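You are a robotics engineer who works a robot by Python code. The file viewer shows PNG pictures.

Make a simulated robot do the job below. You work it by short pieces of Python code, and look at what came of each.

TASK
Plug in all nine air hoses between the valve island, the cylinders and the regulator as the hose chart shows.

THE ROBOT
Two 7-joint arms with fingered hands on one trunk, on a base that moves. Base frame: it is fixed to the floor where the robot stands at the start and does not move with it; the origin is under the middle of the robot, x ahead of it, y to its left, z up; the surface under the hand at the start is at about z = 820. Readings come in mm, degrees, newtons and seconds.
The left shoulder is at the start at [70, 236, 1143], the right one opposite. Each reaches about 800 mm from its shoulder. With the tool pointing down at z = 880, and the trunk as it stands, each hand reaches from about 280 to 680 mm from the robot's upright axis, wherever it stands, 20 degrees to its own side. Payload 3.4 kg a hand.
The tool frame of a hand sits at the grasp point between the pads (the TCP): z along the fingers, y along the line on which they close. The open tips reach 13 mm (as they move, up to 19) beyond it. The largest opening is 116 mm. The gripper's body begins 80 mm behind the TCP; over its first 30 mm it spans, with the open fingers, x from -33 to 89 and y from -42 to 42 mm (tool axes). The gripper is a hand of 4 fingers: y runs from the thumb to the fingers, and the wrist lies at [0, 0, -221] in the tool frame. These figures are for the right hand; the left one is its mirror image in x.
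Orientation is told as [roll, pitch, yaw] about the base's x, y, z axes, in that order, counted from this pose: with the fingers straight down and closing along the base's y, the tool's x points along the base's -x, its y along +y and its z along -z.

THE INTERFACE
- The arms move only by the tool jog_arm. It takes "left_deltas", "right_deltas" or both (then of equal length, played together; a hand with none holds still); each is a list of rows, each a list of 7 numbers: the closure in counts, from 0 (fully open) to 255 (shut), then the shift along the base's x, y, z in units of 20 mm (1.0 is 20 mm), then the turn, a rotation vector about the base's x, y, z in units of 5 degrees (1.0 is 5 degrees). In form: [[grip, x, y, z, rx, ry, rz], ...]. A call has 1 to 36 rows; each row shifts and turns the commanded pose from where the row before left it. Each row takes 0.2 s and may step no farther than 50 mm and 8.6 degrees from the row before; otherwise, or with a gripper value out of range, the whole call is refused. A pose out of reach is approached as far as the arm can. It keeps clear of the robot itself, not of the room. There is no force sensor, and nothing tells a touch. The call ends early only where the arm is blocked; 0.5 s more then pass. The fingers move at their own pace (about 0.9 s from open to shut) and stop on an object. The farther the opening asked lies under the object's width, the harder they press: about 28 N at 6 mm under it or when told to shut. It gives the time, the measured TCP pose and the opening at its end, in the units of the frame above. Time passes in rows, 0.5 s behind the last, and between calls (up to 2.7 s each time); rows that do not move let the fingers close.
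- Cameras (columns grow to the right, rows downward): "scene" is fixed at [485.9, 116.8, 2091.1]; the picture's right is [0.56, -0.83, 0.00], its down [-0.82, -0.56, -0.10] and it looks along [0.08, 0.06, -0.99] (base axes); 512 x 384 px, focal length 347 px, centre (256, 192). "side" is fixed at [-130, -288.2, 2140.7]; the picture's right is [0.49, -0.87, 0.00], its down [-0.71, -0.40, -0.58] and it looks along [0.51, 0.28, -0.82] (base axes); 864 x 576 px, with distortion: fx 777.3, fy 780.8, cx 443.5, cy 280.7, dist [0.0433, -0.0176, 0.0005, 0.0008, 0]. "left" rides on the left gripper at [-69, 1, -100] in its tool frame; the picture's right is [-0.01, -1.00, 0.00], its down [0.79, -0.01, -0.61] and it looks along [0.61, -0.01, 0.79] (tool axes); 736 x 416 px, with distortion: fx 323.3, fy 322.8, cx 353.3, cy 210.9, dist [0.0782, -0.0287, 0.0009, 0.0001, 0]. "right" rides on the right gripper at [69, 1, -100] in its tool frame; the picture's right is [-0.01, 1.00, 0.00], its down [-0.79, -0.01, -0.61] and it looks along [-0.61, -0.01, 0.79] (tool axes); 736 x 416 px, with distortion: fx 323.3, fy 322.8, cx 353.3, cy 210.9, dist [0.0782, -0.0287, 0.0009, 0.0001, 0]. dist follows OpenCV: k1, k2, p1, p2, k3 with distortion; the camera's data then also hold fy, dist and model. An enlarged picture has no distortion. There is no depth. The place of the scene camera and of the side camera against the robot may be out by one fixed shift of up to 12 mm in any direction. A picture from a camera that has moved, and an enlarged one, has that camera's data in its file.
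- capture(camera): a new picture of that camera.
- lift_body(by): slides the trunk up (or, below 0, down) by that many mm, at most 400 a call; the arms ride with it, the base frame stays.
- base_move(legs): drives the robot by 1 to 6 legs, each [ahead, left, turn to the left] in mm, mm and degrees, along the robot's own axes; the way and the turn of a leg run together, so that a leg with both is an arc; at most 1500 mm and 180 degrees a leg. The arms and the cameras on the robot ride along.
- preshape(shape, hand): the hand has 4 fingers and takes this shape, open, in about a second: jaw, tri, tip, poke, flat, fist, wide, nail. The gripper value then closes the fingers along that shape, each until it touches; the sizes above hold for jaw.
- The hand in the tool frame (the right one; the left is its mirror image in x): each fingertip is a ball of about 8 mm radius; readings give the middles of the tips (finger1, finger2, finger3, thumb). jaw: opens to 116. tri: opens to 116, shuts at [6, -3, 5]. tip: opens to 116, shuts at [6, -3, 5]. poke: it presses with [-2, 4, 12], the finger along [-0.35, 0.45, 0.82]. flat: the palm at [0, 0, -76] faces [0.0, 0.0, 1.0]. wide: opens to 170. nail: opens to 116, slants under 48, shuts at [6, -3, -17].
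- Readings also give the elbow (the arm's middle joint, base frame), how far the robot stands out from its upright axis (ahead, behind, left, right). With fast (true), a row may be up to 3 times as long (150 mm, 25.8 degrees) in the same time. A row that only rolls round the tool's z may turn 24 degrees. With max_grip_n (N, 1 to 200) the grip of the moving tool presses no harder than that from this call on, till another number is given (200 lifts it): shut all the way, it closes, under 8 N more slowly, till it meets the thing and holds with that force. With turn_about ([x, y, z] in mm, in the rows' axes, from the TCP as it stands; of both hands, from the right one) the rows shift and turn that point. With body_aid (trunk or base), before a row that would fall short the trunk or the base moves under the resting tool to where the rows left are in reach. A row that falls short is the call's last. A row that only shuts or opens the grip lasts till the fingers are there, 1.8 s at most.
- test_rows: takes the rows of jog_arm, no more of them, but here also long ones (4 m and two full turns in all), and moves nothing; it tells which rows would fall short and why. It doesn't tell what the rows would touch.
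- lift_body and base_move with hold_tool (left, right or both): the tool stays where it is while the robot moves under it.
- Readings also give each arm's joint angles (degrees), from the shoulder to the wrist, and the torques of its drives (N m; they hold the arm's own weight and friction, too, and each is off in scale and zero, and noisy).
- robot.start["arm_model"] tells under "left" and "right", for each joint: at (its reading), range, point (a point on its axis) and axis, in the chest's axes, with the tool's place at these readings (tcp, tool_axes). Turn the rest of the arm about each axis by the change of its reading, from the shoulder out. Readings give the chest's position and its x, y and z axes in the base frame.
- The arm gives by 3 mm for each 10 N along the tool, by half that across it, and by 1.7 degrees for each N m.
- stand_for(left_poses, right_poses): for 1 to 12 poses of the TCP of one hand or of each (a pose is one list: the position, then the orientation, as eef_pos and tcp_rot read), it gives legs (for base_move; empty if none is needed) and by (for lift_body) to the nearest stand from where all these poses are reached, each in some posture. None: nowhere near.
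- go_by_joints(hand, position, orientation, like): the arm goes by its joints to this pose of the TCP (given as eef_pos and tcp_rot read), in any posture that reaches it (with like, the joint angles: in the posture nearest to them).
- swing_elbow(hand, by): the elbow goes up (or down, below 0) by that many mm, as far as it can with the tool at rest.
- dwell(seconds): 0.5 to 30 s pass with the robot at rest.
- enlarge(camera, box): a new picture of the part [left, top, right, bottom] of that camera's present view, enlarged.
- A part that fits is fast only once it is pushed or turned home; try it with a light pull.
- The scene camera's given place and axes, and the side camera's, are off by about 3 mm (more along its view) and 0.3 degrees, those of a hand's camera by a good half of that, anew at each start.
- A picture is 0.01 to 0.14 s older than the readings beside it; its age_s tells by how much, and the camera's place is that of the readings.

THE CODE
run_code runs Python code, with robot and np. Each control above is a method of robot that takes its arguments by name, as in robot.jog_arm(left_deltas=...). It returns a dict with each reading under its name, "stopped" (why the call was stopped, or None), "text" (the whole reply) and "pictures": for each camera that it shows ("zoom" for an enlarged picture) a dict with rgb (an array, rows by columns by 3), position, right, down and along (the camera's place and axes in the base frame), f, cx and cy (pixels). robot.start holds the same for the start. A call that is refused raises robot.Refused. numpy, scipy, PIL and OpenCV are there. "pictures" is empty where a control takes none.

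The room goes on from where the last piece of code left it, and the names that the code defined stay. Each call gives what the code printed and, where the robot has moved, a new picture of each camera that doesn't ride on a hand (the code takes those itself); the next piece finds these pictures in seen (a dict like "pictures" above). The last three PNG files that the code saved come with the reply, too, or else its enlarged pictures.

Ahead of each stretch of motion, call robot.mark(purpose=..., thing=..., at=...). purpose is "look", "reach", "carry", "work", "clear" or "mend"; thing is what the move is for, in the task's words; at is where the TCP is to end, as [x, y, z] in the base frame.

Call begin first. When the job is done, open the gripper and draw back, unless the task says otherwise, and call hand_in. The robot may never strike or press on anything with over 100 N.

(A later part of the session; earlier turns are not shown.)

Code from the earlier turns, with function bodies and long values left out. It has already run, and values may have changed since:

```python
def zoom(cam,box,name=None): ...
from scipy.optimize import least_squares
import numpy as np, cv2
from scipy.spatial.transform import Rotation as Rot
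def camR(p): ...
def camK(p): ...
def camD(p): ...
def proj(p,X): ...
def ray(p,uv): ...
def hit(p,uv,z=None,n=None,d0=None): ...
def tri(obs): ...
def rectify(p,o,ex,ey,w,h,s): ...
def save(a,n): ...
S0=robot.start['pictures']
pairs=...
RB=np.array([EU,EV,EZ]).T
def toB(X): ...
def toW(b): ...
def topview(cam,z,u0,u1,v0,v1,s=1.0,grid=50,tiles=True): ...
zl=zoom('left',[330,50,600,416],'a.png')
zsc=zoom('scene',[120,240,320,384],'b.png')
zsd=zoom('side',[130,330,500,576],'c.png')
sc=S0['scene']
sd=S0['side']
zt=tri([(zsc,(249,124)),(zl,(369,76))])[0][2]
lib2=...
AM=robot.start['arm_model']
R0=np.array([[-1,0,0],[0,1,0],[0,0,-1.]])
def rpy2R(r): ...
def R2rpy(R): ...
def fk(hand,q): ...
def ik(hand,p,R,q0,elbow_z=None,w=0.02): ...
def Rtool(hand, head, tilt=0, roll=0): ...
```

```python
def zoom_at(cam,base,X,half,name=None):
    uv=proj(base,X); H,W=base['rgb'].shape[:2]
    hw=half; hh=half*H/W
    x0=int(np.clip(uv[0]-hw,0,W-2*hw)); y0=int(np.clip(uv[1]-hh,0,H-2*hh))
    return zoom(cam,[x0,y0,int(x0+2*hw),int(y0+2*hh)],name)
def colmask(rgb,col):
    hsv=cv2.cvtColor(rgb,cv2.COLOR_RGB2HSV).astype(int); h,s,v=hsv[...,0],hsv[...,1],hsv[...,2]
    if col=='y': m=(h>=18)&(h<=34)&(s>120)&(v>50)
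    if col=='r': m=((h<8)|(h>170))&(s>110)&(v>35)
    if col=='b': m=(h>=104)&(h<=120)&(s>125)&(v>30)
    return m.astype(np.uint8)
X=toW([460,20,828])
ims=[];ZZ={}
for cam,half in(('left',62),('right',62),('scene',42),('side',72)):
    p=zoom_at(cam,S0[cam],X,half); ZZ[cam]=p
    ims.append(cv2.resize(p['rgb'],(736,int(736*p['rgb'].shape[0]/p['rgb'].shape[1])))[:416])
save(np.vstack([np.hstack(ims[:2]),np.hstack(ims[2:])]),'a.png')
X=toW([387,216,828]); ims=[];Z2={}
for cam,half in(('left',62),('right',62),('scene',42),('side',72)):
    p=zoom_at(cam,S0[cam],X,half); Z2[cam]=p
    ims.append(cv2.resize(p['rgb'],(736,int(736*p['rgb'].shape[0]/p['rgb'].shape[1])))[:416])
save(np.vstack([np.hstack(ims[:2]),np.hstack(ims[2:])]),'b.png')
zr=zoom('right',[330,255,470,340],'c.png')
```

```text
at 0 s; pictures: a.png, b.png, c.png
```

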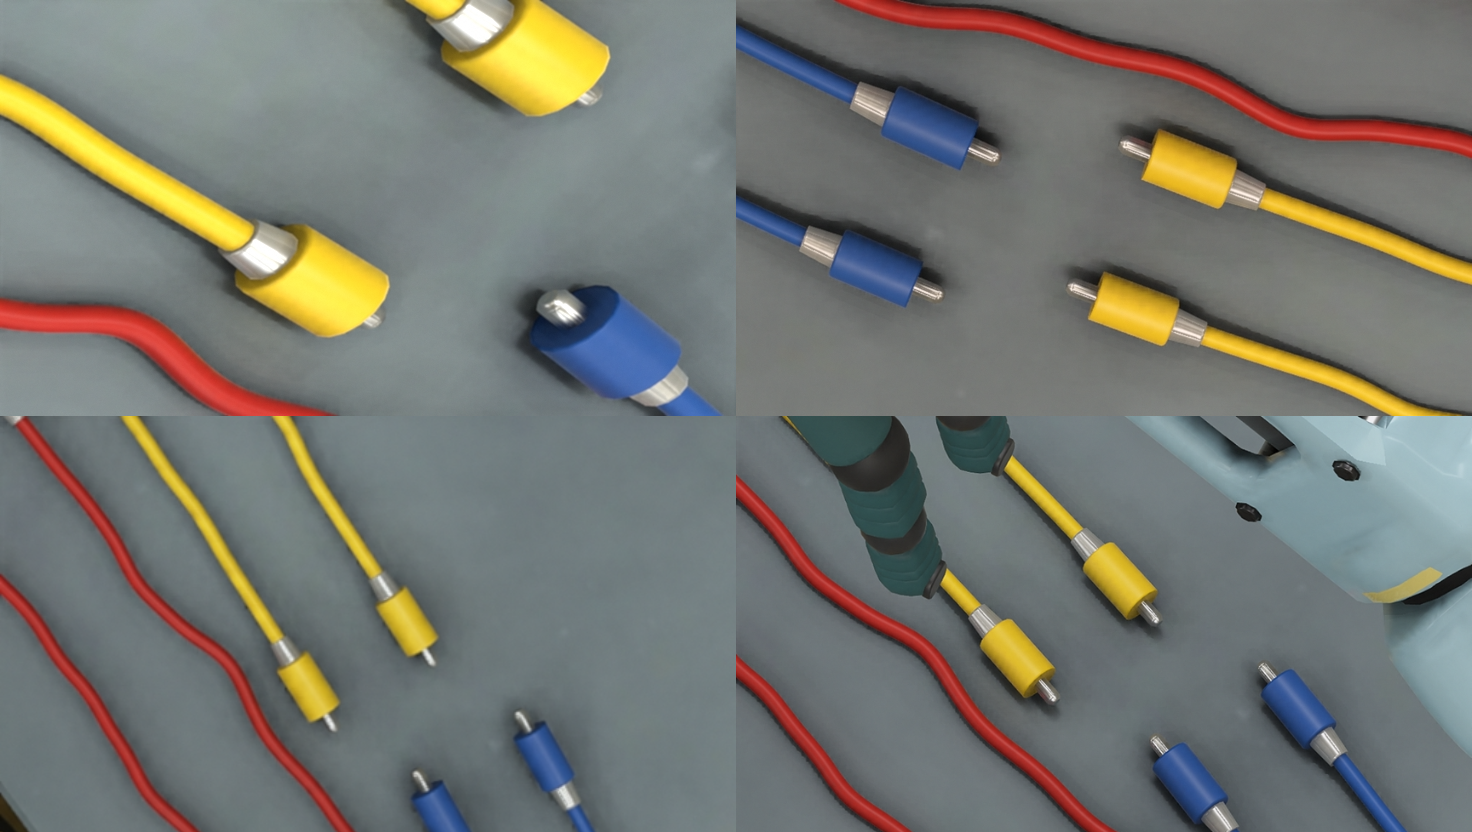

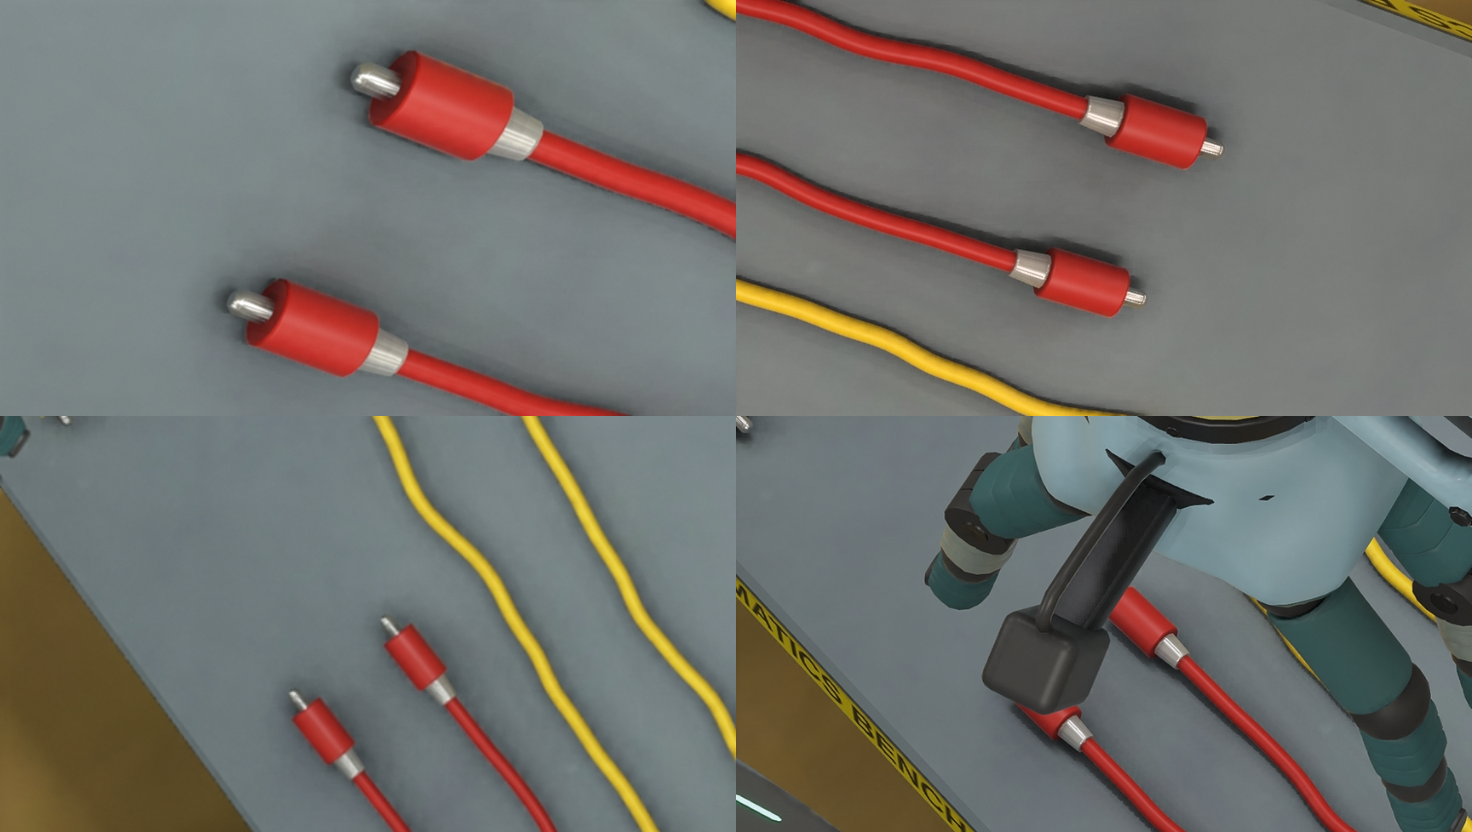

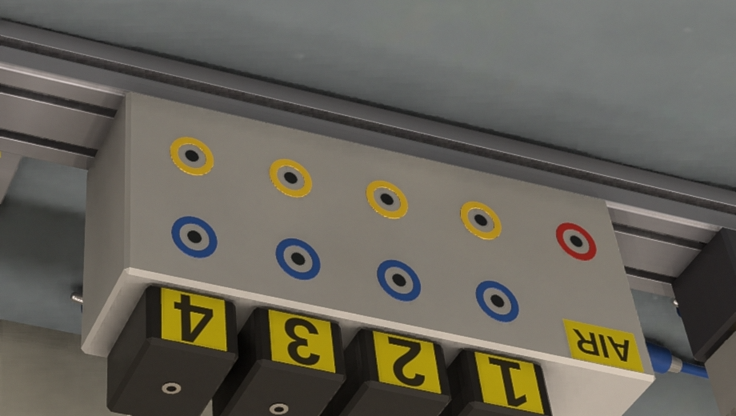

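```python
def Bc(p):
    q=dict(p)
    for k in('position','right','down','along'): q[k]=toB(p[k])
    return q
def axis_of(yaw,pitch):
    y,pi=np.radians(yaw),np.radians(pitch); return np.array([np.cos(pi)*np.cos(y),np.cos(pi)*np.sin(y),np.sin(pi)])
ANG=np.linspace(0,2*np.pi,48,endpoint=False)
def circ(c,a,r):
    e1=np.cross(a,[0.01,0.02,1.]); 
    if np.linalg.norm(e1)<0.3: e1=np.cross(a,[0,1.,0])
    e1/=np.linalg.norm(e1); e2=np.cross(a,e1)
    return c+r*(np.cos(ANG)[:,None]*e1+np.sin(ANG)[:,None]*e2)
DIRS=np.stack([np.cos(np.linspace(0,2*np.pi,72,endpoint=False)),np.sin(np.linspace(0,2*np.pi,72,endpoint=False))],1)
def body_pts(c,a,r,L): return np.vstack([circ(c+a*L/2,a,r),circ(c-a*L/2,a,r)])
def body_blob(p,c,col,rad=7.5):
    m=colmask(p['rgb'],col)
    uv=proj(p,c); sc=p['f']/((c-p['position'])@camR(p)[2])
    k=max(3,int(9.0*sc))|1
    op=cv2.morphologyEx(m,cv2.MORPH_OPEN,cv2.getStructuringElement(cv2.MORPH_ELLIPSE,(k,k)))
    n,lab,st,cen=cv2.connectedComponentsWithStats(op)
    if n<2: return None
    i=1+np.argmin(np.linalg.norm(cen[1:]-uv,axis=1))
    k2=max(3,int(5.0*sc))|1
    mm=cv2.dilate((lab==i).astype(np.uint8),cv2.getStructuringElement(cv2.MORPH_ELLIPSE,(k2,k2)))&m
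    n,lab2,st,cen=cv2.connectedComponentsWithStats(mm); j=1+np.argmax(st[1:,4])
    ys,xs=np.nonzero(lab2==j)
    return np.c_[xs,ys].astype(float),sc
def fit_body(views,c0,yaw0,col,free=('x','y','yaw'),r=7.5,L=24,pitch0=0):
    bl=[body_blob(p,np.array(c0,float),col) for p in views]
    sup=[(b[0]@DIRS.T).max(0)+0.3 for b in bl]
    P=dict(x=c0[0],y=c0[1],z=c0[2],yaw=yaw0,pitch=pitch0,r=r,L=L)
    def f(v):
        Q=dict(P); Q.update(zip(free,v))
        pts=body_pts(np.array([Q['x'],Q['y'],Q['z']]),axis_of(Q['yaw'],Q['pitch']),Q['r'],Q['L'])
        return np.concatenate([((proj(p,pts)@DIRS.T).max(0)-s)/b[1] for p,s,b in zip(views,sup,bl)])
    s=least_squares(f,[P[k] for k in free],loss='soft_l1',f_scale=0.3)
    P.update(zip(free,s.x)); P['rms']=np.sqrt(np.mean(s.fun**2))
    return P
def show(P): return {k:round(float(v),2) for k,v in P.items()}
al=('x','y','z','yaw','r','L')
for nm,ZS,c0,yw,col in[('Yd2',ZZ,[440,38,828],-92,'y'),('red1',Z2,[411,216,828],90,'r'),('red2',Z2,[363,216,828],90,'r'),('Br2',ZZ,[453,-34,828],85,'b'),('Yd1',ZZ,[488,35,828],-92,'y')]:
    for cams in(('left','right'),('scene','side'),('right','side'),('right','scene')):
        if col=='r' and 'side' in cams: continue
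        try: print(nm,cams,show(fit_body([Bc(ZS[c]) for c in cams],c0,yw,col,al)))
        except Exception as e: print(nm,cams,e)
zrb=Bc(zr)
for k,uv in dict(y4=(192,156),y3=(290.5,177.5),y2=(386.5,199.5),y1=(480.5,220.5),air=(576,241.5),b4=(194.5,237),b1=(497.5,301)).items():
    X,e=tri([(zr,uv),pairs[k][0]]); X2,e2=tri([(zr,uv),pairs[k][1]])
    print(k,toB(X).round(1),np.round(e,1),toB(X2).round(1),np.round(e2,1),hit(zrb,uv,n=np.array([1.,0,0]),d0=753.5).round(1))
```

```text
Yd2 ('left', 'right') {'x': 438.88, 'y': 39.77, 'z': 829.44, 'yaw': -94.56, 'pitch': 0.0, 'r': 7.06, 'L': 23.52, 'rms': 1.07}
Yd2 ('scene', 'side') {'x': 439.12, 'y': 39.9, 'z': 832.61, 'yaw': -91.45, 'pitch': 0.0, 'r': 7.65, 'L': 23.09, 'rms': 1.78}
Yd2 ('right', 'side') {'x': 433.95, 'y': 39.16, 'z': 840.8, 'yaw': -94.21, 'pitch': 0.0, 'r': 7.21, 'L': 23.47, 'rms': 0.16}
Yd2 ('right', 'scene') {'x': 440.35, 'y': 38.72, 'z': 827.43, 'yaw': -93.4, 'pitch': 0.0, 'r': 7.43, 'L': 23.4, 'rms': 1.03}
red1 ('left', 'right') {'x': 409.11, 'y': 217.59, 'z': 830.56, 'yaw': 91.59, 'pitch': 0.0, 'r': 7.27, 'L': 22.77, 'rms': 0.29}
red1 ('right', 'scene') {'x': 409.72, 'y': 217.43, 'z': 829.63, 'yaw': 92.06, 'pitch': 0.0, 'r': 7.31, 'L': 22.81, 'rms': 0.93}
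red2 ('left', 'right') {'x': 361.3, 'y': 216.19, 'z': 830.48, 'yaw': 91.49, 'pitch': 0.0, 'r': 7.25, 'L': 22.94, 'rms': 0.46}
red2 ('right', 'scene') {'x': 361.36, 'y': 215.91, 'z': 830.37, 'yaw': 91.8, 'pitch': 0.0, 'r': 7.32, 'L': 22.7, 'rms': 1.01}
Br2 ('left', 'right') 'NoneType' object is not subscriptable
Br2 ('scene', 'side') 'NoneType' object is not subscriptable
Br2 ('right', 'side') 'NoneType' object is not subscriptable
Br2 ('right', 'scene') 'NoneType' object is not subscriptable
Yd1 ('left', 'right') {'x': 486.16, 'y': 36.34, 'z': 830.2, 'yaw': -94.28, 'pitch': 0.0, 'r': 6.86, 'L': 23.66, 'rms': 0.87}
Yd1 ('scene', 'side') {'x': 487.07, 'y': 36.55, 'z': 832.68, 'yaw': -89.86, 'pitch': 0.0, 'r': 7.63, 'L': 22.99, 'rms': 1.87}
Yd1 ('right', 'side') {'x': 481.53, 'y': 35.99, 'z': 839.8, 'yaw': -94.76, 'pitch': 0.0, 'r': 7.16, 'L': 23.53, 'rms': 0.32}
Yd1 ('right', 'scene') {'x': 488.53, 'y': 35.26, 'z': 826.88, 'yaw': -93.58, 'pitch': 0.0, 'r': 7.34, 'L': 23.32, 'rms': 1.06}
y4 [756.7 207.4 880.8] [1. 1.] [751.9 208.3 885.1] [1.8 1.8] [753.5 207.2 883. ]
y3 [756.4 255.6 880.9] [0.8 0.8] [752.3 256.3 884.4] [1.8 1.8] [753.5 255.1 882.9]
y2 [756.7 304.  881. ] [0.6 0.6] [753.  304.7 884. ] [1.9 1.9] [753.5 302.9 883.4]
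y1 [756.6 352.1 881.2] [0.7 0.7] [752.9 352.6 884. ] [1.9 1.9] [753.5 350.9 883.6]
air [756.2 402.1 881.5] [0.5 0.5] [754.6 404.  882.2] [2. 2.] [753.5 400.8 883.5]
b4 [756.7 207.5 925.1] [0.8 0.8] [751.6 208.1 929.3] [1.8 1.8] [753.5 207.2 927.2]
b1 [756.2 351.9 925.6] [0.8 0.8] [754.2 353.8 926.7] [2. 2.] [753.5 351.1 927.3]
at 0 s; pictures: none, as the robot has not moved
```

```python
ST={'r':robot.start}
CMD={}; GRIP={'left':0.,'right':0.}
def pose(hand,r=None):
    r=r or ST['r']
    return toB(r[hand+'_eef_pos']), RB.T@rpy2R(r[hand+'_tcp_rot'])
def sync(hand=None):
    for h in ([hand] if hand else ['left','right']): CMD[h]=pose(h)
def basepose(r=None):
    r=r or ST['r']; x,y,h=r['robot x, y, heading']; b=toB([x,y,0]); return np.array([b[0],b[1],h+19.0])
def hpr(hand,R):
    M=R@R0.T
    if hand=='left': M=M@np.diag([-1,-1,1.])
    z,x,y=Rot.from_matrix(M).as_euler('ZXY',degrees=True); return np.array([z,-y,x])
def status(hand=None):
    r=ST['r']
    print('t',r['t'],'stopped',r['stopped'],'base',basepose().round(1),'chest z',r['chest position'][2])
    for h in ([hand] if hand else ['left','right']):
        p,R=pose(h); print(h,p.round(1),'head,tilt,roll',hpr(h,R).round(1),'w',r[h+'_width'],'err',(p-CMD[h][0]).round(1),'q',np.round(r[h+'_joint angles']).astype(int).tolist(),'elbow',toB(r[h+'_elbow']).round(0))
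def base_to(u,v,h=0,**kw):
    b=basepose(); d=np.array([u-b[0],v-b[1]]); a=np.radians(b[2]); dth=np.radians(h-b[2])
    c,s=np.cos(a+dth/2),np.sin(a+dth/2); k=1 if abs(dth)<1e-6 else (dth/2)/np.sin(dth/2)
    leg=[float(k*(c*d[0]+s*d[1])),float(k*(-s*d[0]+c*d[1])),float(np.degrees(dth))]
    ST['r']=robot.base_move(legs=[leg],**kw); sync(); return ST['r']
def mark(purpose,thing,at): robot.mark(purpose=purpose,thing=thing,at=[float(x) for x in toW(at)])
sync()
mark('reach','yellow hose plug',[487,60,880])
r=base_to(145,390,0)
print(r['text']); status()
```

```text
t: 3.0
left_eef_pos: [802.4, 432.5, 1180.3]
left_tcp_rot: [0.0, 0.2, -19.3]
left_width: 115.8
left_shape: jaw
left_fingertips: [[-18.6, 65.2, 5.2], [18.8, 65.5, 4.9], [19.1, -66.0, 5.4], [-19.3, -65.9, 4.8]]
left_joint angles: [127.7, 48.4, -96.7, 80.0, -68.1, 115.2, -54.9]
left_joint torques: [11.14, -2.59, 5.01, -1.1, 0.11, 0.1, 0.0]
left_elbow: [619.5, 633.9, 1264.5]
right_eef_pos: [500.6, 160.0, 1256.4]
right_tcp_rot: [-0.1, 0.2, -19.3]
right_width: 116.1
right_shape: jaw
right_fingertips: [[19.4, 66.3, 4.4], [-19.2, 66.2, 5.3], [-18.7, -66.1, 4.9], [19.4, -66.0, 4.8]]
right_joint angles: [134.9, 26.4, -73.6, 96.6, 139.2, -115.2, -1.8]
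right_joint torques: [7.14, 1.06, 4.08, -2.4, 0.13, 0.04, 0.01]
right_elbow: [383.3, -79.7, 1330.5]
trunk travel left (down, up): [-650.0, 290.0]
robot x, y, heading: [262.0, 314.0, -19.6]
stands out: [568.0, 263.0, 490.0, 399.0]
chest position: [264.6, 315.6, 1142.2]
chest axes: [[0.9437, -0.3307, -0.0028], [0.3307, 0.9438, -0.0015], [0.0032, 0.0004, 1.0]]
t 3.0 stopped None base [145.5 382.2  -0.6] chest z 1142.2
left [ 617.9  670.2 1180.3] head,tilt,roll [179.7   0.2   0. ] w 115.8 err [0. 0. 0.] q [128, 48, -97, 80, -68, 115, -55] elbow [ 379.  801. 1264.]
right [ 421.2  314.3 1256.4] head,tilt,roll [-0.3 -0.2 -0.1] w 116.1 err [0. 0. 0.] q [135, 26, -74, 97, 139, -115, -2] elbow [ 388.   49. 1330.]
at 3 s; pictures: scene, side
```

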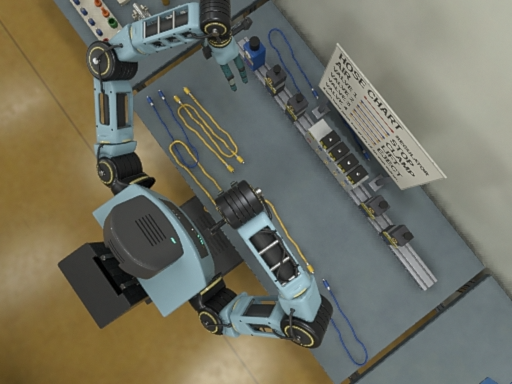

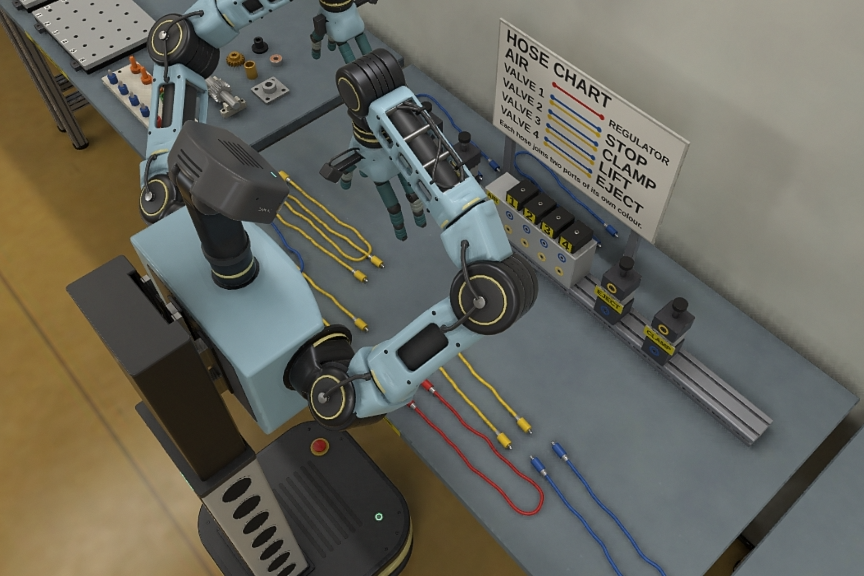

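```python
PORT={'air':[754.5,402,883.5],'y1':[754.5,352,883.5],'y2':[754.5,304,883.5],'y3':[754.5,256,883.5],'y4':[754.5,208,883.5],
'b1':[754.5,352,927.5],'b2':[754.5,304,927.5],'b3':[754.5,256,927.5],'b4':[754.5,208,927.5],
'reg':[754.5,763,880],'LIFTy':[754.5,638,953],'LIFTb':[754.5,638,877],'STOPy':[754.5,513,953],'STOPb':[754.5,513,877],
'EJECTy':[754.5,89,953],'EJECTb':[754.5,89,877],'CLAMPy':[754.5,-36,953],'CLAMPb':[754.5,-36,877]}
PORT={k:np.array(v,float) for k,v in PORT.items()}
def pcol(k): return 'r' if k in('air','reg') else ('y' if (k[0]=='y' or k[-1]=='y') else 'b')
def grab(cam): return Bc(robot.capture(camera=cam)['pictures'][cam])
def zat(cam,base,X,mm=None,half=None):
    H,W=base['rgb'].shape[:2]
    if half is None:
        half=max(W/12+0.5,mm*base['f']/((X-base['position'])@camR(base)[2]))
    uv=proj(base,X); hw=min(half,W/2-1); hh=hw*H/W
    x0=int(np.clip(uv[0]-hw,0,W-2*hw-1)); y0=int(np.clip(uv[1]-hh,0,H-2*hh-1))
    return Bc(zoom(cam,[x0,y0,int(x0+2*hw),int(y0+2*hh)]))
def inview(p,X,m=8):
    uv=proj(p,X); H,W=p['rgb'].shape[:2]; return m<uv[0]<W-m and m<uv[1]<H-m
XU=np.array([1.,0,0])
def ring_obs(p,c,col,win=20,dbg=False):
    # rectify on the port face, fit a circle to the ring's outer edge
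    s=0.1; n=int(2*win/s); o=c+np.array([0,win,win])
    im=rectify(p,o,[0,-1,0],[0,0,-1],n,n,s)
    m=colmask(im,col); m=cv2.morphologyEx(m,cv2.MORPH_OPEN,np.ones((5,5),np.uint8))
    best=None
    cs,hier=cv2.findContours(m,cv2.RETR_EXTERNAL,cv2.CHAIN_APPROX_NONE)
    for cnt in cs:
        pts=cnt[:,0,:].astype(float)*s
        if len(pts)<150: continue
        hull=cv2.convexHull(cnt).astype(np.float32)
        keep=np.array([cv2.pointPolygonTest(hull,(float(x),float(y)),True)<2.0 for x,y in cnt[::3,0,:]]); pts=pts[::3][keep]
        f=lambda v:np.linalg.norm(pts-v[:2],axis=1)-v[2]
        r=least_squares(f,[*pts.mean(0),10],loss='cauchy',f_scale=0.15)
        inl=np.abs(r.fun)<0.3; ang=np.degrees(np.arctan2(*(pts[inl]-r.x[:2]).T)); cov=len(set((ang//10).astype(int)))/36
        if 7<r.x[2]<13 and (best is None or cov>best[1]): best=(r.x,cov)
    if best is None: return None
    v,cov=best
    d=dict(X=o+np.array([0,-v[0],-v[1]]),r=v[2],cov=cov,cam=p['position'].copy())
    if dbg: d['im']=cv2.circle(im.copy(),(int(v[0]/s),int(v[1]/s)),int(v[2]/s),(0,255,0),1)
    return d
OBS=[]
def see_ports(cam,keys,tag='',pr=True):
    b=grab(cam); out={}
    for k in keys:
        if not inview(b,PORT[k]): continue
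        p=zat(cam,b,PORT[k],mm=30); d=ring_obs(p,PORT[k],pcol(k))
        if d and d['cov']>0.55:
            d.update(k=k,camname=cam,tag=tag,t=ST['r']['t'])
            if cam in('left','right'): d['tcp'],d['R']=pose(cam)
            OBS.append(d); out[k]=d
            if pr: print(cam,k,d['X'].round(1),round(d['r'],2),round(d['cov'],2))
    return out
for cam in('side','scene','right'): see_ports(cam,list(PORT))

from scipy.spatial.transform import Slerp
def plan(hand,wps,v=40.,w=7.5,blend=25.,ease=True,start=None,g0=None):
    # wps: list of (pos,R,grip); returns rows and end state; corners rounded
    p0,Ra=start or CMD[hand]; g=GRIP[hand] if g0 is None else g0
    P=[p0];Rs=[Ra];G=[g]
    for wp in wps:
        P.append(np.array(wp[0],float)); Rs.append(Rs[-1] if len(wp)<2 or wp[1] is None else wp[1]); G.append(G[-1] if len(wp)<3 or wp[2] is None else wp[2])
    P=np.array(P); RR=Rot.from_matrix(np.array(Rs))
    dur=[max(np.linalg.norm(P[i+1]-P[i])/v,np.degrees((RR[i+1]*RR[i].inv()).magnitude())/w,1e-3) for i in range(len(P)-1)]
    tt=np.r_[0,np.cumsum(dur)]; Tt=tt[-1]
    n=max(1,int(np.ceil(Tt+(1 if ease and Tt>1.5 else 0)-1e-6)))
    st=np.ones(n)
    if ease and n>2: st[0]=st[-1]=0.5
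    ts=np.cumsum(st)/st.sum()*Tt
    sl=Slerp(tt,RR); pos=lambda t:np.stack([np.interp(t,tt,P[:,i]) for i in range(3)],-1)
    rows=[];pp=p0;Rp=RR[0];path=[]
    for i,t in enumerate(ts):
        t=min(t,Tt); hw=min(blend/v,t,Tt-t)
        p=pos(np.linspace(t-hw,t+hw,11)).mean(0); R=sl([t])[0]
        rows.append([float(np.interp(t,tt,G))]+list(toW(p-pp)/20)+list(np.degrees(toW((R*Rp.inv()).as_rotvec()))/5))
        pp=p;Rp=R;path.append(p)
    return [[float(x) for x in r] for r in rows],(P[-1],Rs[-1]),G[-1],np.array(path)
def test(hand,wps,**kw):
    rows=plan(hand,wps,**kw)[0]; r=robot.test_rows(**{hand+'_deltas':rows[:36]}); print(len(rows),'rows:',r['text']); return r
def go(hand,wps,hold=0,jog={},**kw):
    rows,end,g,_=plan(hand,wps,**kw); rows+= [[float(g),0,0,0,0,0,0]]*hold
    for i in range(0,len(rows),36):
        r=robot.jog_arm(**{hand+'_deltas':rows[i:i+36]},**jog); ST['r']=r
        if r['stopped']: print('STOPPED',r['stopped']); sync(hand); GRIP[hand]=g; return r
    CMD[hand]=end; GRIP[hand]=g; return r
def gw(w): return 255*(1-w/116.)
Rg=Rtool('right',-93.5); 
test('right',[([487,61,885],Rg,gw(36))])
```

```text
side y1 [754.5 356.4 881. ] 10.61 1.0
side y2 [754.5 308.1 881.2] 10.63 1.0
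side y3 [754.5 259.9 881.4] 10.62 1.0
side y4 [754.5 211.6 881.3] 10.61 1.0
side b1 [754.5 356.5 925.2] 10.37 1.0
side b2 [754.5 308.3 925.2] 10.39 1.0
side b3 [754.5 259.9 925.5] 10.39 1.0
side b4 [754.5 211.8 925.5] 10.41 1.0
side EJECTy [754.5  90.3 951.7] 11.03 0.97
side EJECTb [754.5  90.1 877.3] 10.8 1.0
side CLAMPy [754.5 -30.3 951.8] 10.95 1.0
side CLAMPb [754.5 -30.5 877.5] 10.78 1.0
scene air [754.5 401.  889.7] 10.0 1.0
scene y1 [754.5 350.9 889.8] 10.04 0.94
scene y2 [754.5 303.1 889.9] 10.08 0.83
scene y3 [754.5 255.1 889.7] 10.1 0.89
scene y4 [754.5 207.1 889.7] 10.06 0.92
scene b3 [754.5 254.6 933.8] 9.21 0.58
scene b4 [754.5 207.2 933.8] 9.73 0.86
scene LIFTb [754.5 635.7 885.3] 10.06 0.64
scene STOPb [754.5 515.6 886.3] 10.31 0.67
scene EJECTb [754.5  86.4 886.1] 10.59 0.75
scene CLAMPb [754.5 -33.8 886. ] 10.35 0.58
right air [754.5 403.7 885.9] 10.47 1.0
right y1 [754.5 353.9 885.7] 10.57 1.0
right y2 [754.5 306.  885.5] 10.6 1.0
right y3 [754.5 258.1 885.2] 10.59 1.0
right y4 [754.5 210.2 884.9] 10.57 1.0
right b1 [754.5 353.8 929.6] 10.14 1.0
right b2 [754.5 305.9 929.3] 10.15 1.0
right b3 [754.5 258.  929.1] 10.15 1.0
right b4 [754.5 210.1 928.9] 10.17 1.0
right STOPy [754.5 518.1 956.3] 11.03 1.0
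right STOPb [754.5 518.3 882.4] 10.41 1.0
right EJECTy [754.5  89.1 954.4] 11.03 1.0
right EJECTb [754.5  89.2 880.2] 10.42 1.0
14 rows: every row is in reach
right fingertips at the last pose, as now bent (base frame): [[546.0, -110.0, 880.0], [531.0, -145.0, 881.0], [409.0, -94.0, 881.0], [424.0, -59.0, 880.0]]
at 3 s; pictures: scene, side, 112_zoom.png, 113_zoom.png, 114_zoom.png
```

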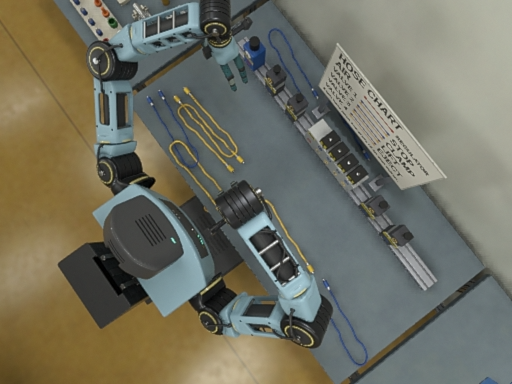

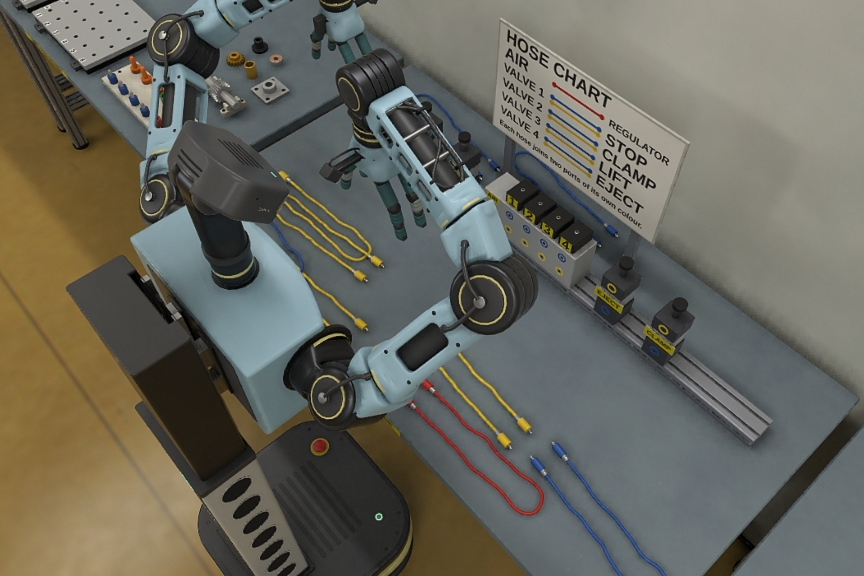

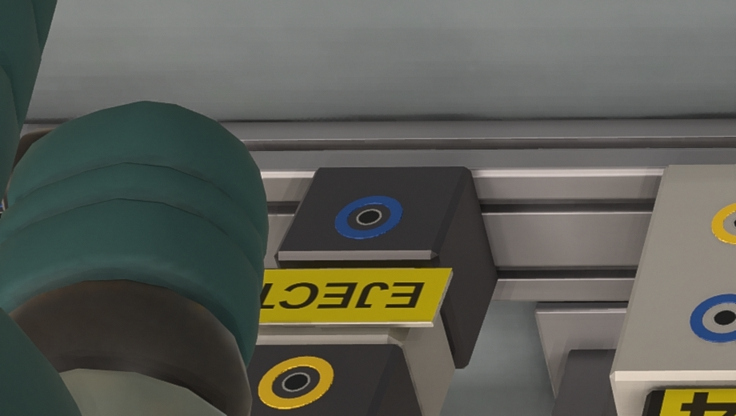

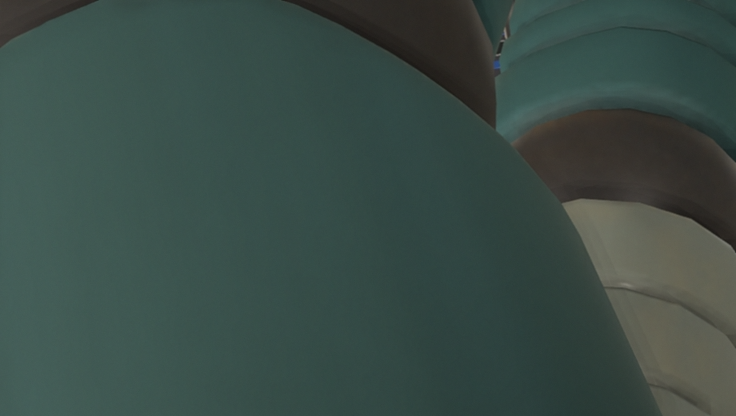

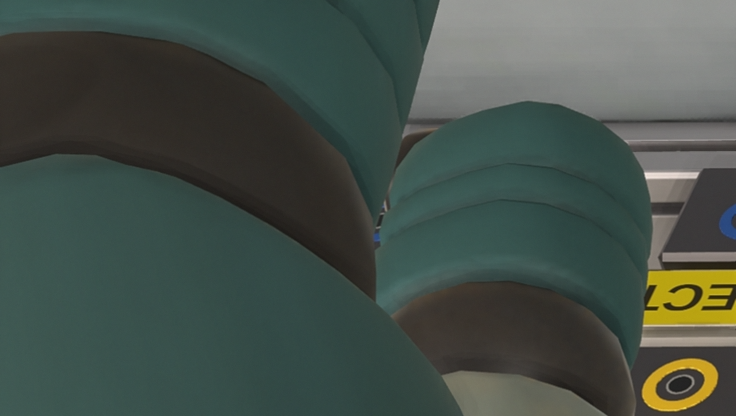

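```python
mark('reach','yellow hose plug',[487,60,875])
go('right',[([487,61,875],Rg,gw(36))])
status('right'); print(ST['r']['right_fingertips'])
b=grab('right'); save(b['rgb'],'a.png')
p=zat('right',b,np.array([487,36,829.]),mm=45); save(p['rgb'],'b.png')
print(show(fit_body([p],[487,36,829],-93.5,'y',('x','y','z','yaw'),r=7.25,L=23)))
print(show(fit_body([p,Bc(ZZ['right'])],[487,36,829],-93.5,'y',al,r=7.25,L=23)))
```

```text
t 6.8 stopped None base [145.5 382.3  -0.6] chest z 1141.6
right [487.1  58.2 876.7] head,tilt,roll [-93.4  -0.1   0.1] w 36.3 err [ 0.1 -2.8  1.7] q [100, 89, -109, 132, 84, -83, 47] elbow [ 246. -126. 1139.]
[[19.4, 27.2, 5.0], [-18.9, 27.0, 5.2], [-19.1, -26.7, 4.7], [19.3, -26.2, 3.2]]
{'x': 490.64, 'y': 32.06, 'z': 826.9, 'yaw': -93.72, 'pitch': 0.0, 'r': 7.25, 'L': 23.0, 'rms': 0.4}
{'x': 489.19, 'y': 34.78, 'z': 828.5, 'yaw': -94.07, 'pitch': 0.0, 'r': 7.73, 'L': 22.26, 'rms': 1.78}
at 7 s; pictures: scene, side, a.png, b.png
```

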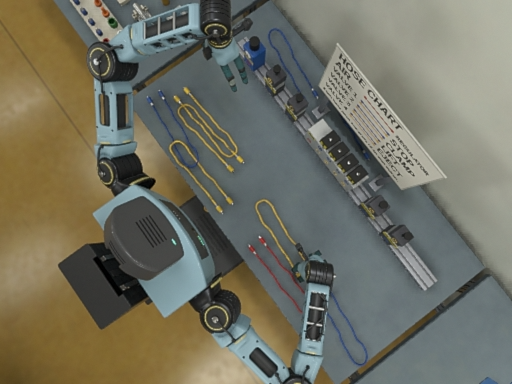

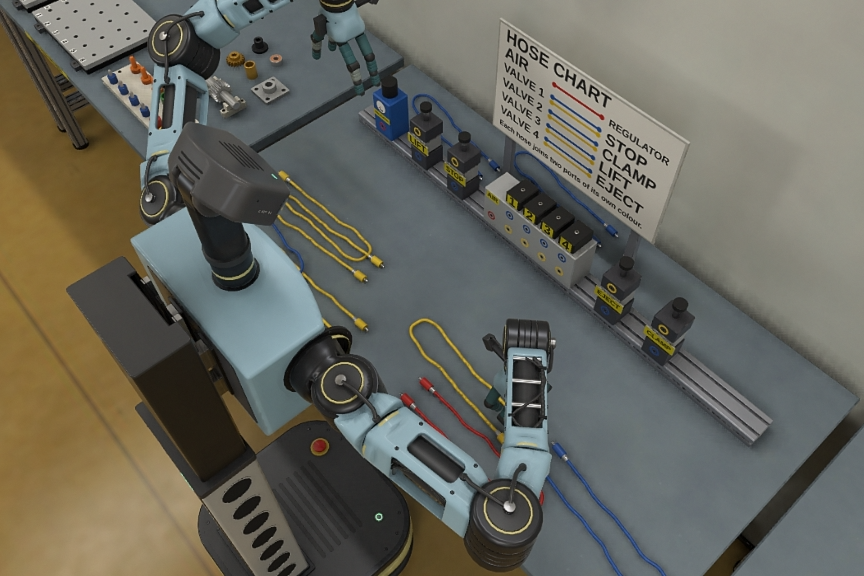

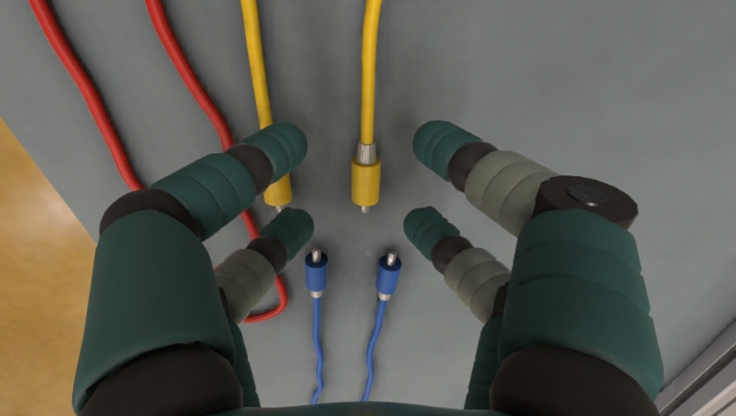

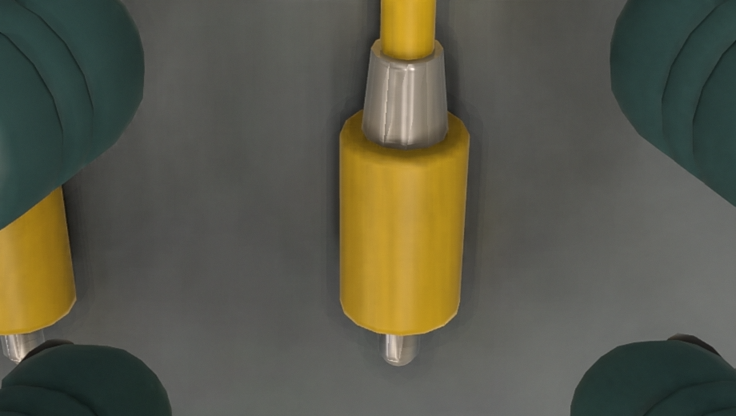

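```python
r=robot.capture(camera='right'); print(r.keys()); print(r['text'])
def camtool(p,hand,r=None):
    t,R=pose(hand,r); return (p['position']-t)@R, camR(p)@R
print(camtool(Bc(r['pictures']['right']),'right'))
print(camtool(Bc(S0['right']),'right',robot.start))
print(camtool(Bc(S0['left']),'left',robot.start))
zz=zoom('right',[270,105,450,260],'a.png')
for c0,yw,col in[([440,38,828],-93,'y'),([453,-34,828],85,'b'),([501,-40,828],85,'b')]:
    p=zat('right',b,np.array(c0,float),mm=45)
    hsv=cv2.cvtColor(p['rgb'],cv2.COLOR_RGB2HSV); uv=proj(p,np.array(c0,float)).astype(int); print(hsv[uv[1],uv[0]])
    try: print(show(fit_body([p],c0,yw,col,('x','y','z','yaw'),r=7.25,L=23)))
    except Exception as e: print(e)
save(p['rgb'],'b.png')
```

```text
dict_keys(['stopped', 'text', 'taken', 'pictures'])
taken
(array([  70.0674415 ,   -0.83040594, -102.17946989]), array([[-9.10958215e-03,  9.99958433e-01, -3.84772633e-04],
       [-7.94387415e-01, -7.47054555e-03, -6.07365480e-01],
       [-6.07343108e-01, -5.22718720e-03,  7.94422448e-01]]))
(array([  68.67484778,    1.59666729, -101.47766225]), array([[-0.01176804,  0.99992798,  0.0023549 ],
       [-0.79534284, -0.00793287, -0.60610794],
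       [-0.60604561, -0.00900565,  0.79537891]]))
(array([ -68.49832487,    1.01955362, -101.5       ]), array([[-9.77796548e-03, -9.99952069e-01, -5.00313789e-04],
       [ 7.93996504e-01, -7.45989894e-03, -6.07876552e-01],
       [ 6.07843683e-01, -6.34104334e-03,  7.94031390e-01]]))
[24 20 63]
{'x': 421.81, 'y': -12.13, 'z': 762.97, 'yaw': -140.22, 'pitch': 0.0, 'r': 7.25, 'L': 23.0, 'rms': 0.93}
[110 138 144]
'NoneType' object is not subscriptable
[111 122 152]
{'x': 436.68, 'y': -143.3, 'z': 731.11, 'yaw': 79.53, 'pitch': 0.0, 'r': 7.25, 'L': 23.0, 'rms': 0.96}
at 7 s; pictures: a.png, b.png
```

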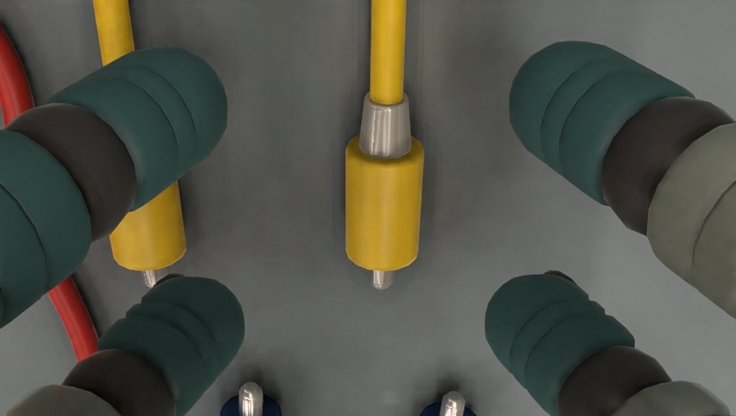

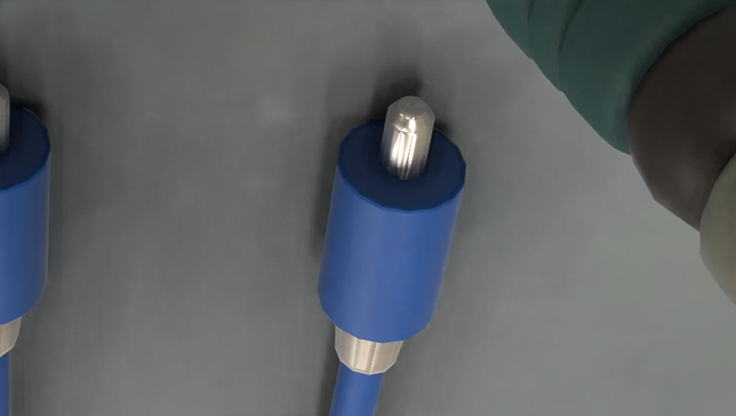

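```python
b2=grab('right'); print(b['position'],b2['position'],b['along'],b2['along'])
ST['r']=robot.dwell(seconds=0.5); status('right'); b3=grab('right'); print(b3['position']); print(camtool(b3,'right'))
def colmask(rgb,col):
    hsv=cv2.cvtColor(rgb,cv2.COLOR_RGB2HSV).astype(int); h,s,v=hsv[...,0],hsv[...,1],hsv[...,2]
    if col=='y': m=(h>=17)&(h<=34)&(s>110)&(v>45)
    if col=='r': m=((h<8)|(h>170))&(s>100)&(v>35)
    if col=='b': m=(h>=104)&(h<=120)&(s>88)&(v>25)
    return m.astype(np.uint8)
for c0,yw,col in[([487,36,828],-93,'y'),([453,-34,828],85,'b'),([501,-40,828],85,'b')]:
    p=zat('right',b3,np.array(c0,float),mm=45)
    print(show(fit_body([p],c0,yw,col,('x','y','z','yaw'),r=7.25,L=23)))
    print('  start',show(fit_body([Bc(ZZ['right'])],c0,yw,col,('x','y','yaw','r','L'),r=7.25,L=23)))
    print('  now  ',show(fit_body([p],c0,yw,col,('x','y','yaw','r','L'),r=7.25,L=23)))
save(b3['rgb'][::4,::4],'a.png')
```

```text
[490.21035834 128.07456647 979.        ] [490.21035834 128.07456647 979.        ] [-0.03973463 -0.6045744  -0.7954    ] [-0.03973463 -0.6045744  -0.7954    ]
t 7.3 stopped None base [145.5 382.3  -0.6] chest z 1141.6
right [487.2  58.3 876.8] head,tilt,roll [-93.4  -0.1   0.1] w 36.3 err [ 0.2 -2.7  1.8] q [100, 89, -109, 132, 84, -83, 47] elbow [ 246. -126. 1139.]
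[490.3049102  128.10712329 979.1       ]
(array([  70.0674415 ,   -0.83040594, -102.17946989]), array([[-8.79570761e-03,  9.99961097e-01, -6.62716822e-04],
       [-7.94342647e-01, -7.38964391e-03, -6.07425018e-01],
       [-6.07406285e-01, -4.81630862e-03,  7.94376742e-01]]))
{'x': 490.64, 'y': 32.5, 'z': 827.62, 'yaw': -93.56, 'pitch': 0.0, 'r': 7.25, 'L': 23.0, 'rms': 0.39}
  start {'x': 487.11, 'y': 36.46, 'z': 828.0, 'yaw': -94.6, 'pitch': 0.0, 'r': 7.38, 'L': 24.03, 'rms': 0.15}
  now   {'x': 490.66, 'y': 32.75, 'z': 828.0, 'yaw': -93.93, 'pitch': 0.0, 'r': 7.76, 'L': 21.5, 'rms': 0.23}
{'x': 451.83, 'y': -46.75, 'z': 820.93, 'yaw': 82.86, 'pitch': 0.0, 'r': 7.25, 'L': 23.0, 'rms': 0.61}
  start {'x': 451.0, 'y': -33.36, 'z': 828.0, 'yaw': 82.31, 'pitch': 0.0, 'r': 7.08, 'L': 23.75, 'rms': 0.17}
  now   {'x': 453.62, 'y': -38.94, 'z': 828.0, 'yaw': 82.65, 'pitch': 0.0, 'r': 7.82, 'L': 18.56, 'rms': 0.37}
{'x': 503.11, 'y': -54.39, 'z': 820.4, 'yaw': 82.09, 'pitch': 0.0, 'r': 7.25, 'L': 23.0, 'rms': 0.63}
  start {'x': 498.61, 'y': -39.73, 'z': 828.0, 'yaw': 82.49, 'pitch': 0.0, 'r': 7.06, 'L': 23.82, 'rms': 0.16}
  now   {'x': 502.47, 'y': -45.64, 'z': 828.0, 'yaw': 81.83, 'pitch': 0.0, 'r': 7.84, 'L': 18.38, 'rms': 0.37}
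at 7 s; pictures: scene, side, a.png
```

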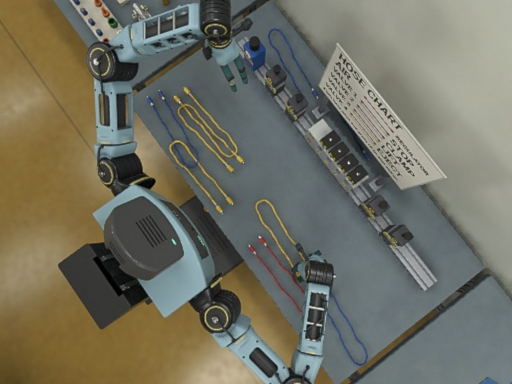

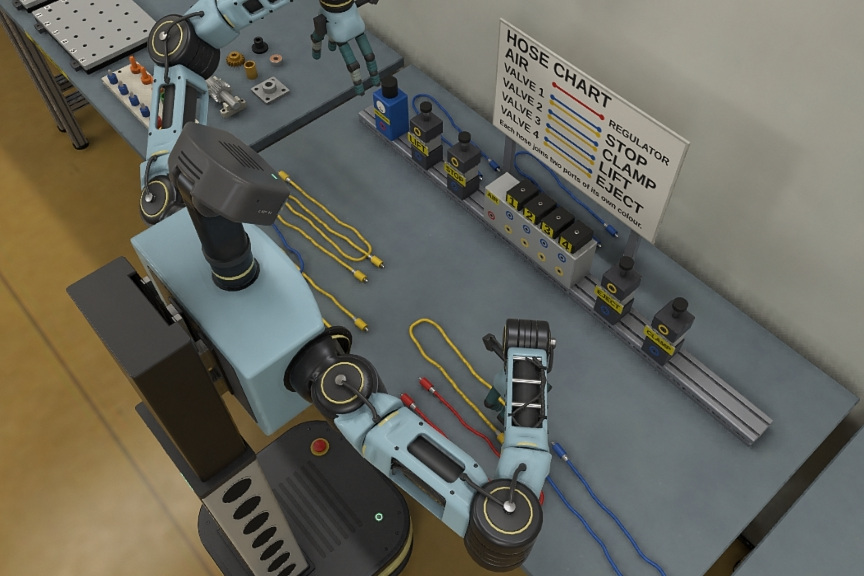

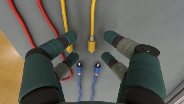

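```python
def body_blob(p,c,col,rad=7.5):
    m=colmask(p['rgb'],col)
    uv=proj(p,c); sc=p['f']/((c-p['position'])@camR(p)[2])
    el=lambda d:cv2.getStructuringElement(cv2.MORPH_ELLIPSE,(max(3,int(d*sc))|1,)*2)
    m=cv2.morphologyEx(m,cv2.MORPH_OPEN,el(0.8))
    op=cv2.morphologyEx(m,cv2.MORPH_OPEN,el(9))
    n,lab,st,cen=cv2.connectedComponentsWithStats(op)
    if n<2: return None
    i=1+np.argmin(np.linalg.norm(cen[1:]-uv,axis=1))
    mm=(cv2.distanceTransform((lab!=i).astype(np.uint8),cv2.DIST_L2,5)<8*sc).astype(np.uint8)&m
    n,lab2,st,cen=cv2.connectedComponentsWithStats(mm); j=np.bincount(lab2[lab==i]).argmax()
    ys,xs=np.nonzero(lab2==j)
    return np.c_[xs,ys].astype(float),sc
def draw_plug(p,P,img=None,nose=10,rn=2.6):
    img=p['rgb'].copy() if img is None else img
    c=np.array([P['x'],P['y'],P['z']]); a=axis_of(P['yaw'],P['pitch'])
    for cc,r in((c+a*P['L']/2,P['r']),(c-a*P['L']/2,P['r']),(c+a*(P['L']/2+nose),rn*0.6),(c+a*(P['L']/2+nose-1.5),rn),(c-a*(P['L']/2+10),4.0)):
        cv2.polylines(img,[(proj(p,circ(cc,a,r))*16).astype(np.int32)],True,(0,255,0),1,cv2.LINE_AA,4)
    return img
ims=[]
for c0,yw,col in[([487,36,828],-93,'y'),([453,-34,828],85,'b'),([501,-40,828],85,'b')]:
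    p=zat('right',b3,np.array(c0,float),mm=35)
    print('  start',show(fit_body([Bc(ZZ['right'])],c0,yw,col,('x','y','yaw','r','L'),r=7.25,L=23)))
    P=fit_body([p],c0,yw,col,('x','y','yaw','r','L'),r=7.25,L=23); print('  now  ',show(P))
    ims.append(draw_plug(p,P))
pq=Bc(zoom('side',[320,305,380,355])); P=fit_body([pq],[402,404,828],-90,'y',('x','y','yaw','r','L')); print(show(P))
ims.append(cv2.resize(draw_plug(pq,P),(736,490))[:416])
save(np.vstack([np.hstack(ims[:2]),np.hstack(ims[2:])]),'a.png')
```

```text
start {'x': 487.12, 'y': 36.48, 'z': 828.0, 'yaw': -94.65, 'pitch': 0.0, 'r': 7.39, 'L': 23.99, 'rms': 0.15}
  now   {'x': 490.79, 'y': 33.78, 'z': 828.0, 'yaw': -94.08, 'pitch': 0.0, 'r': 7.61, 'L': 23.89, 'rms': 0.16}
  start {'x': 451.0, 'y': -33.36, 'z': 828.0, 'yaw': 82.31, 'pitch': 0.0, 'r': 7.08, 'L': 23.75, 'rms': 0.17}
  now   {'x': 453.94, 'y': -37.02, 'z': 828.0, 'yaw': 82.36, 'pitch': 0.0, 'r': 7.54, 'L': 23.41, 'rms': 0.19}
  start {'x': 498.65, 'y': -39.75, 'z': 828.0, 'yaw': 82.27, 'pitch': 0.0, 'r': 7.02, 'L': 23.83, 'rms': 0.16}
  now   {'x': 502.68, 'y': -43.56, 'z': 828.0, 'yaw': 82.47, 'pitch': 0.0, 'r': 7.55, 'L': 23.5, 'rms': 0.15}
{'x': 399.21, 'y': 407.19, 'z': 828.0, 'yaw': -87.08, 'pitch': 0.0, 'r': 7.43, 'L': 23.53, 'rms': 0.09}
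at 7 s; pictures: a.png
```

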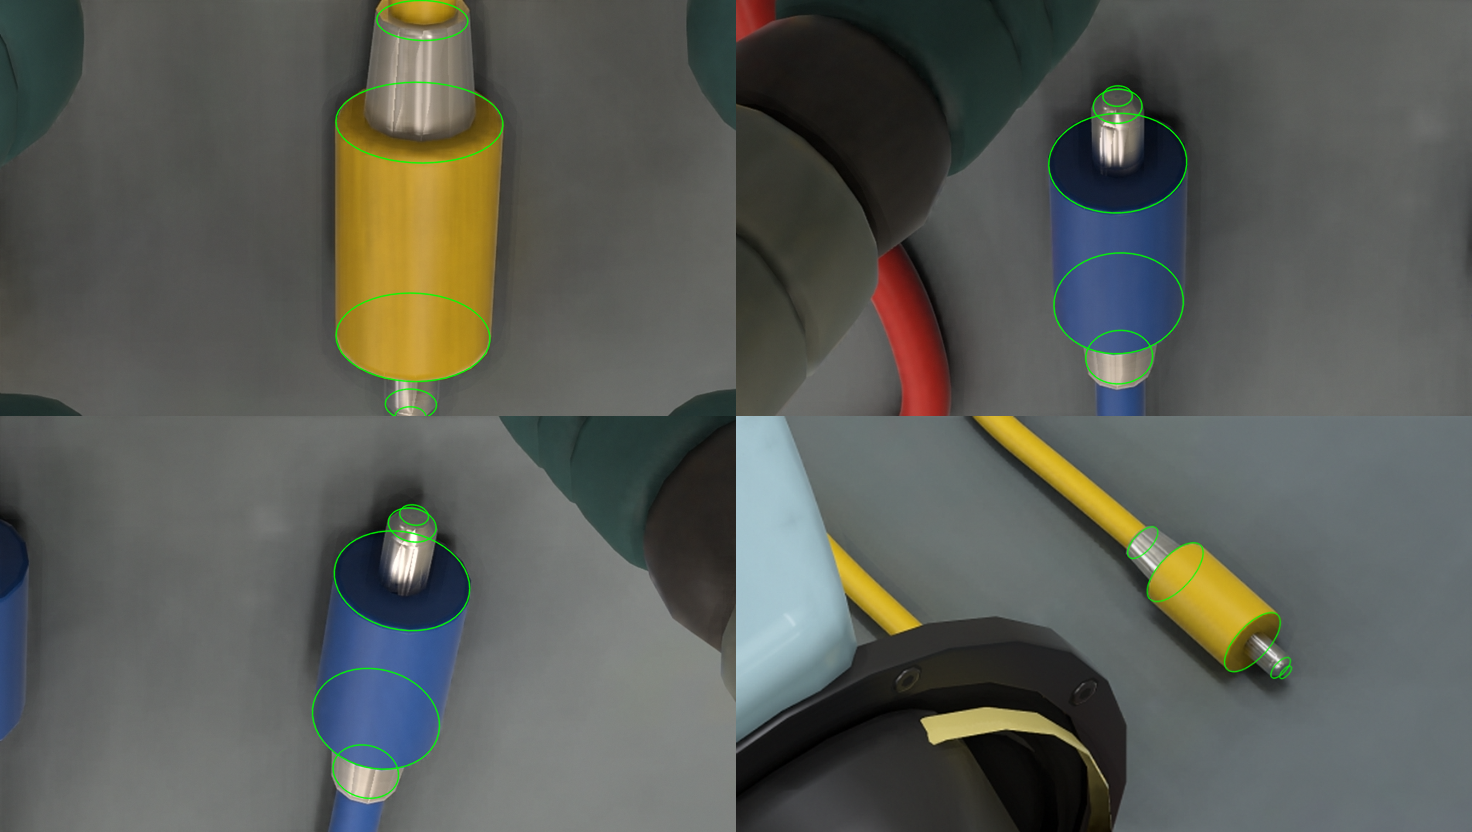

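```python
def rel(hand,d,R=None,g=None): return (CMD[hand][0]+np.array(d,float),R,g)
Rn=CMD['right'][1]
mark('reach','yellow hose plug',[490,58,835])
go('right',[rel('right',Rn@np.array([0,4.7,18])),rel('right',Rn@np.array([0,4.7,41]),g=gw(32))],v=22,blend=8)
status('right'); print(ST['r']['right_fingertips'])
b=grab('right'); print(camtool(b,'right')[0],b['position'])
p=zat('right',b,np.array([490,34,829.]),mm=45)
P=fit_body([p],[490,34,829],-93.5,'y',('x','y','z','yaw'),r=7.5,L=23.6); print(show(P))
print((np.array([P['x'],P['y'],P['z']])-b['position'])@pose('right')[1])
save(np.vstack([b['rgb'],draw_plug(p,P)]),'a.png')
sd=grab('side'); ps=zat('side',sd,np.array([490,44,840.]),half=50); save(ps['rgb'],'b.png')
```

```text
t 8.5 stopped None base [145.5 382.3  -0.6] chest z 1141.6
right [489.8  58.4 835.1] head,tilt,roll [-93.4  -0.    0. ] w 30.6 err [-1.9 -2.3  1.1] q [95, 86, -112, 129, 79, -76, 48] elbow [ 257. -126. 1135.]
[[18.8, 24.2, 4.8], [-18.3, 23.8, 5.0], [-18.7, -24.9, 5.1], [19.5, -23.6, 5.9]]
[  69.80217224   -0.43214727 -101.1       ] [493.46703408 128.13830917 936.2       ]
{'x': 490.04, 'y': 34.67, 'z': 828.3, 'yaw': -94.15, 'pitch': 0.0, 'r': 7.5, 'L': 23.6, 'rms': 0.23}
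[-93.50737458   2.11781614 107.90018724]
at 9 s; pictures: scene, side, a.png, b.png
```

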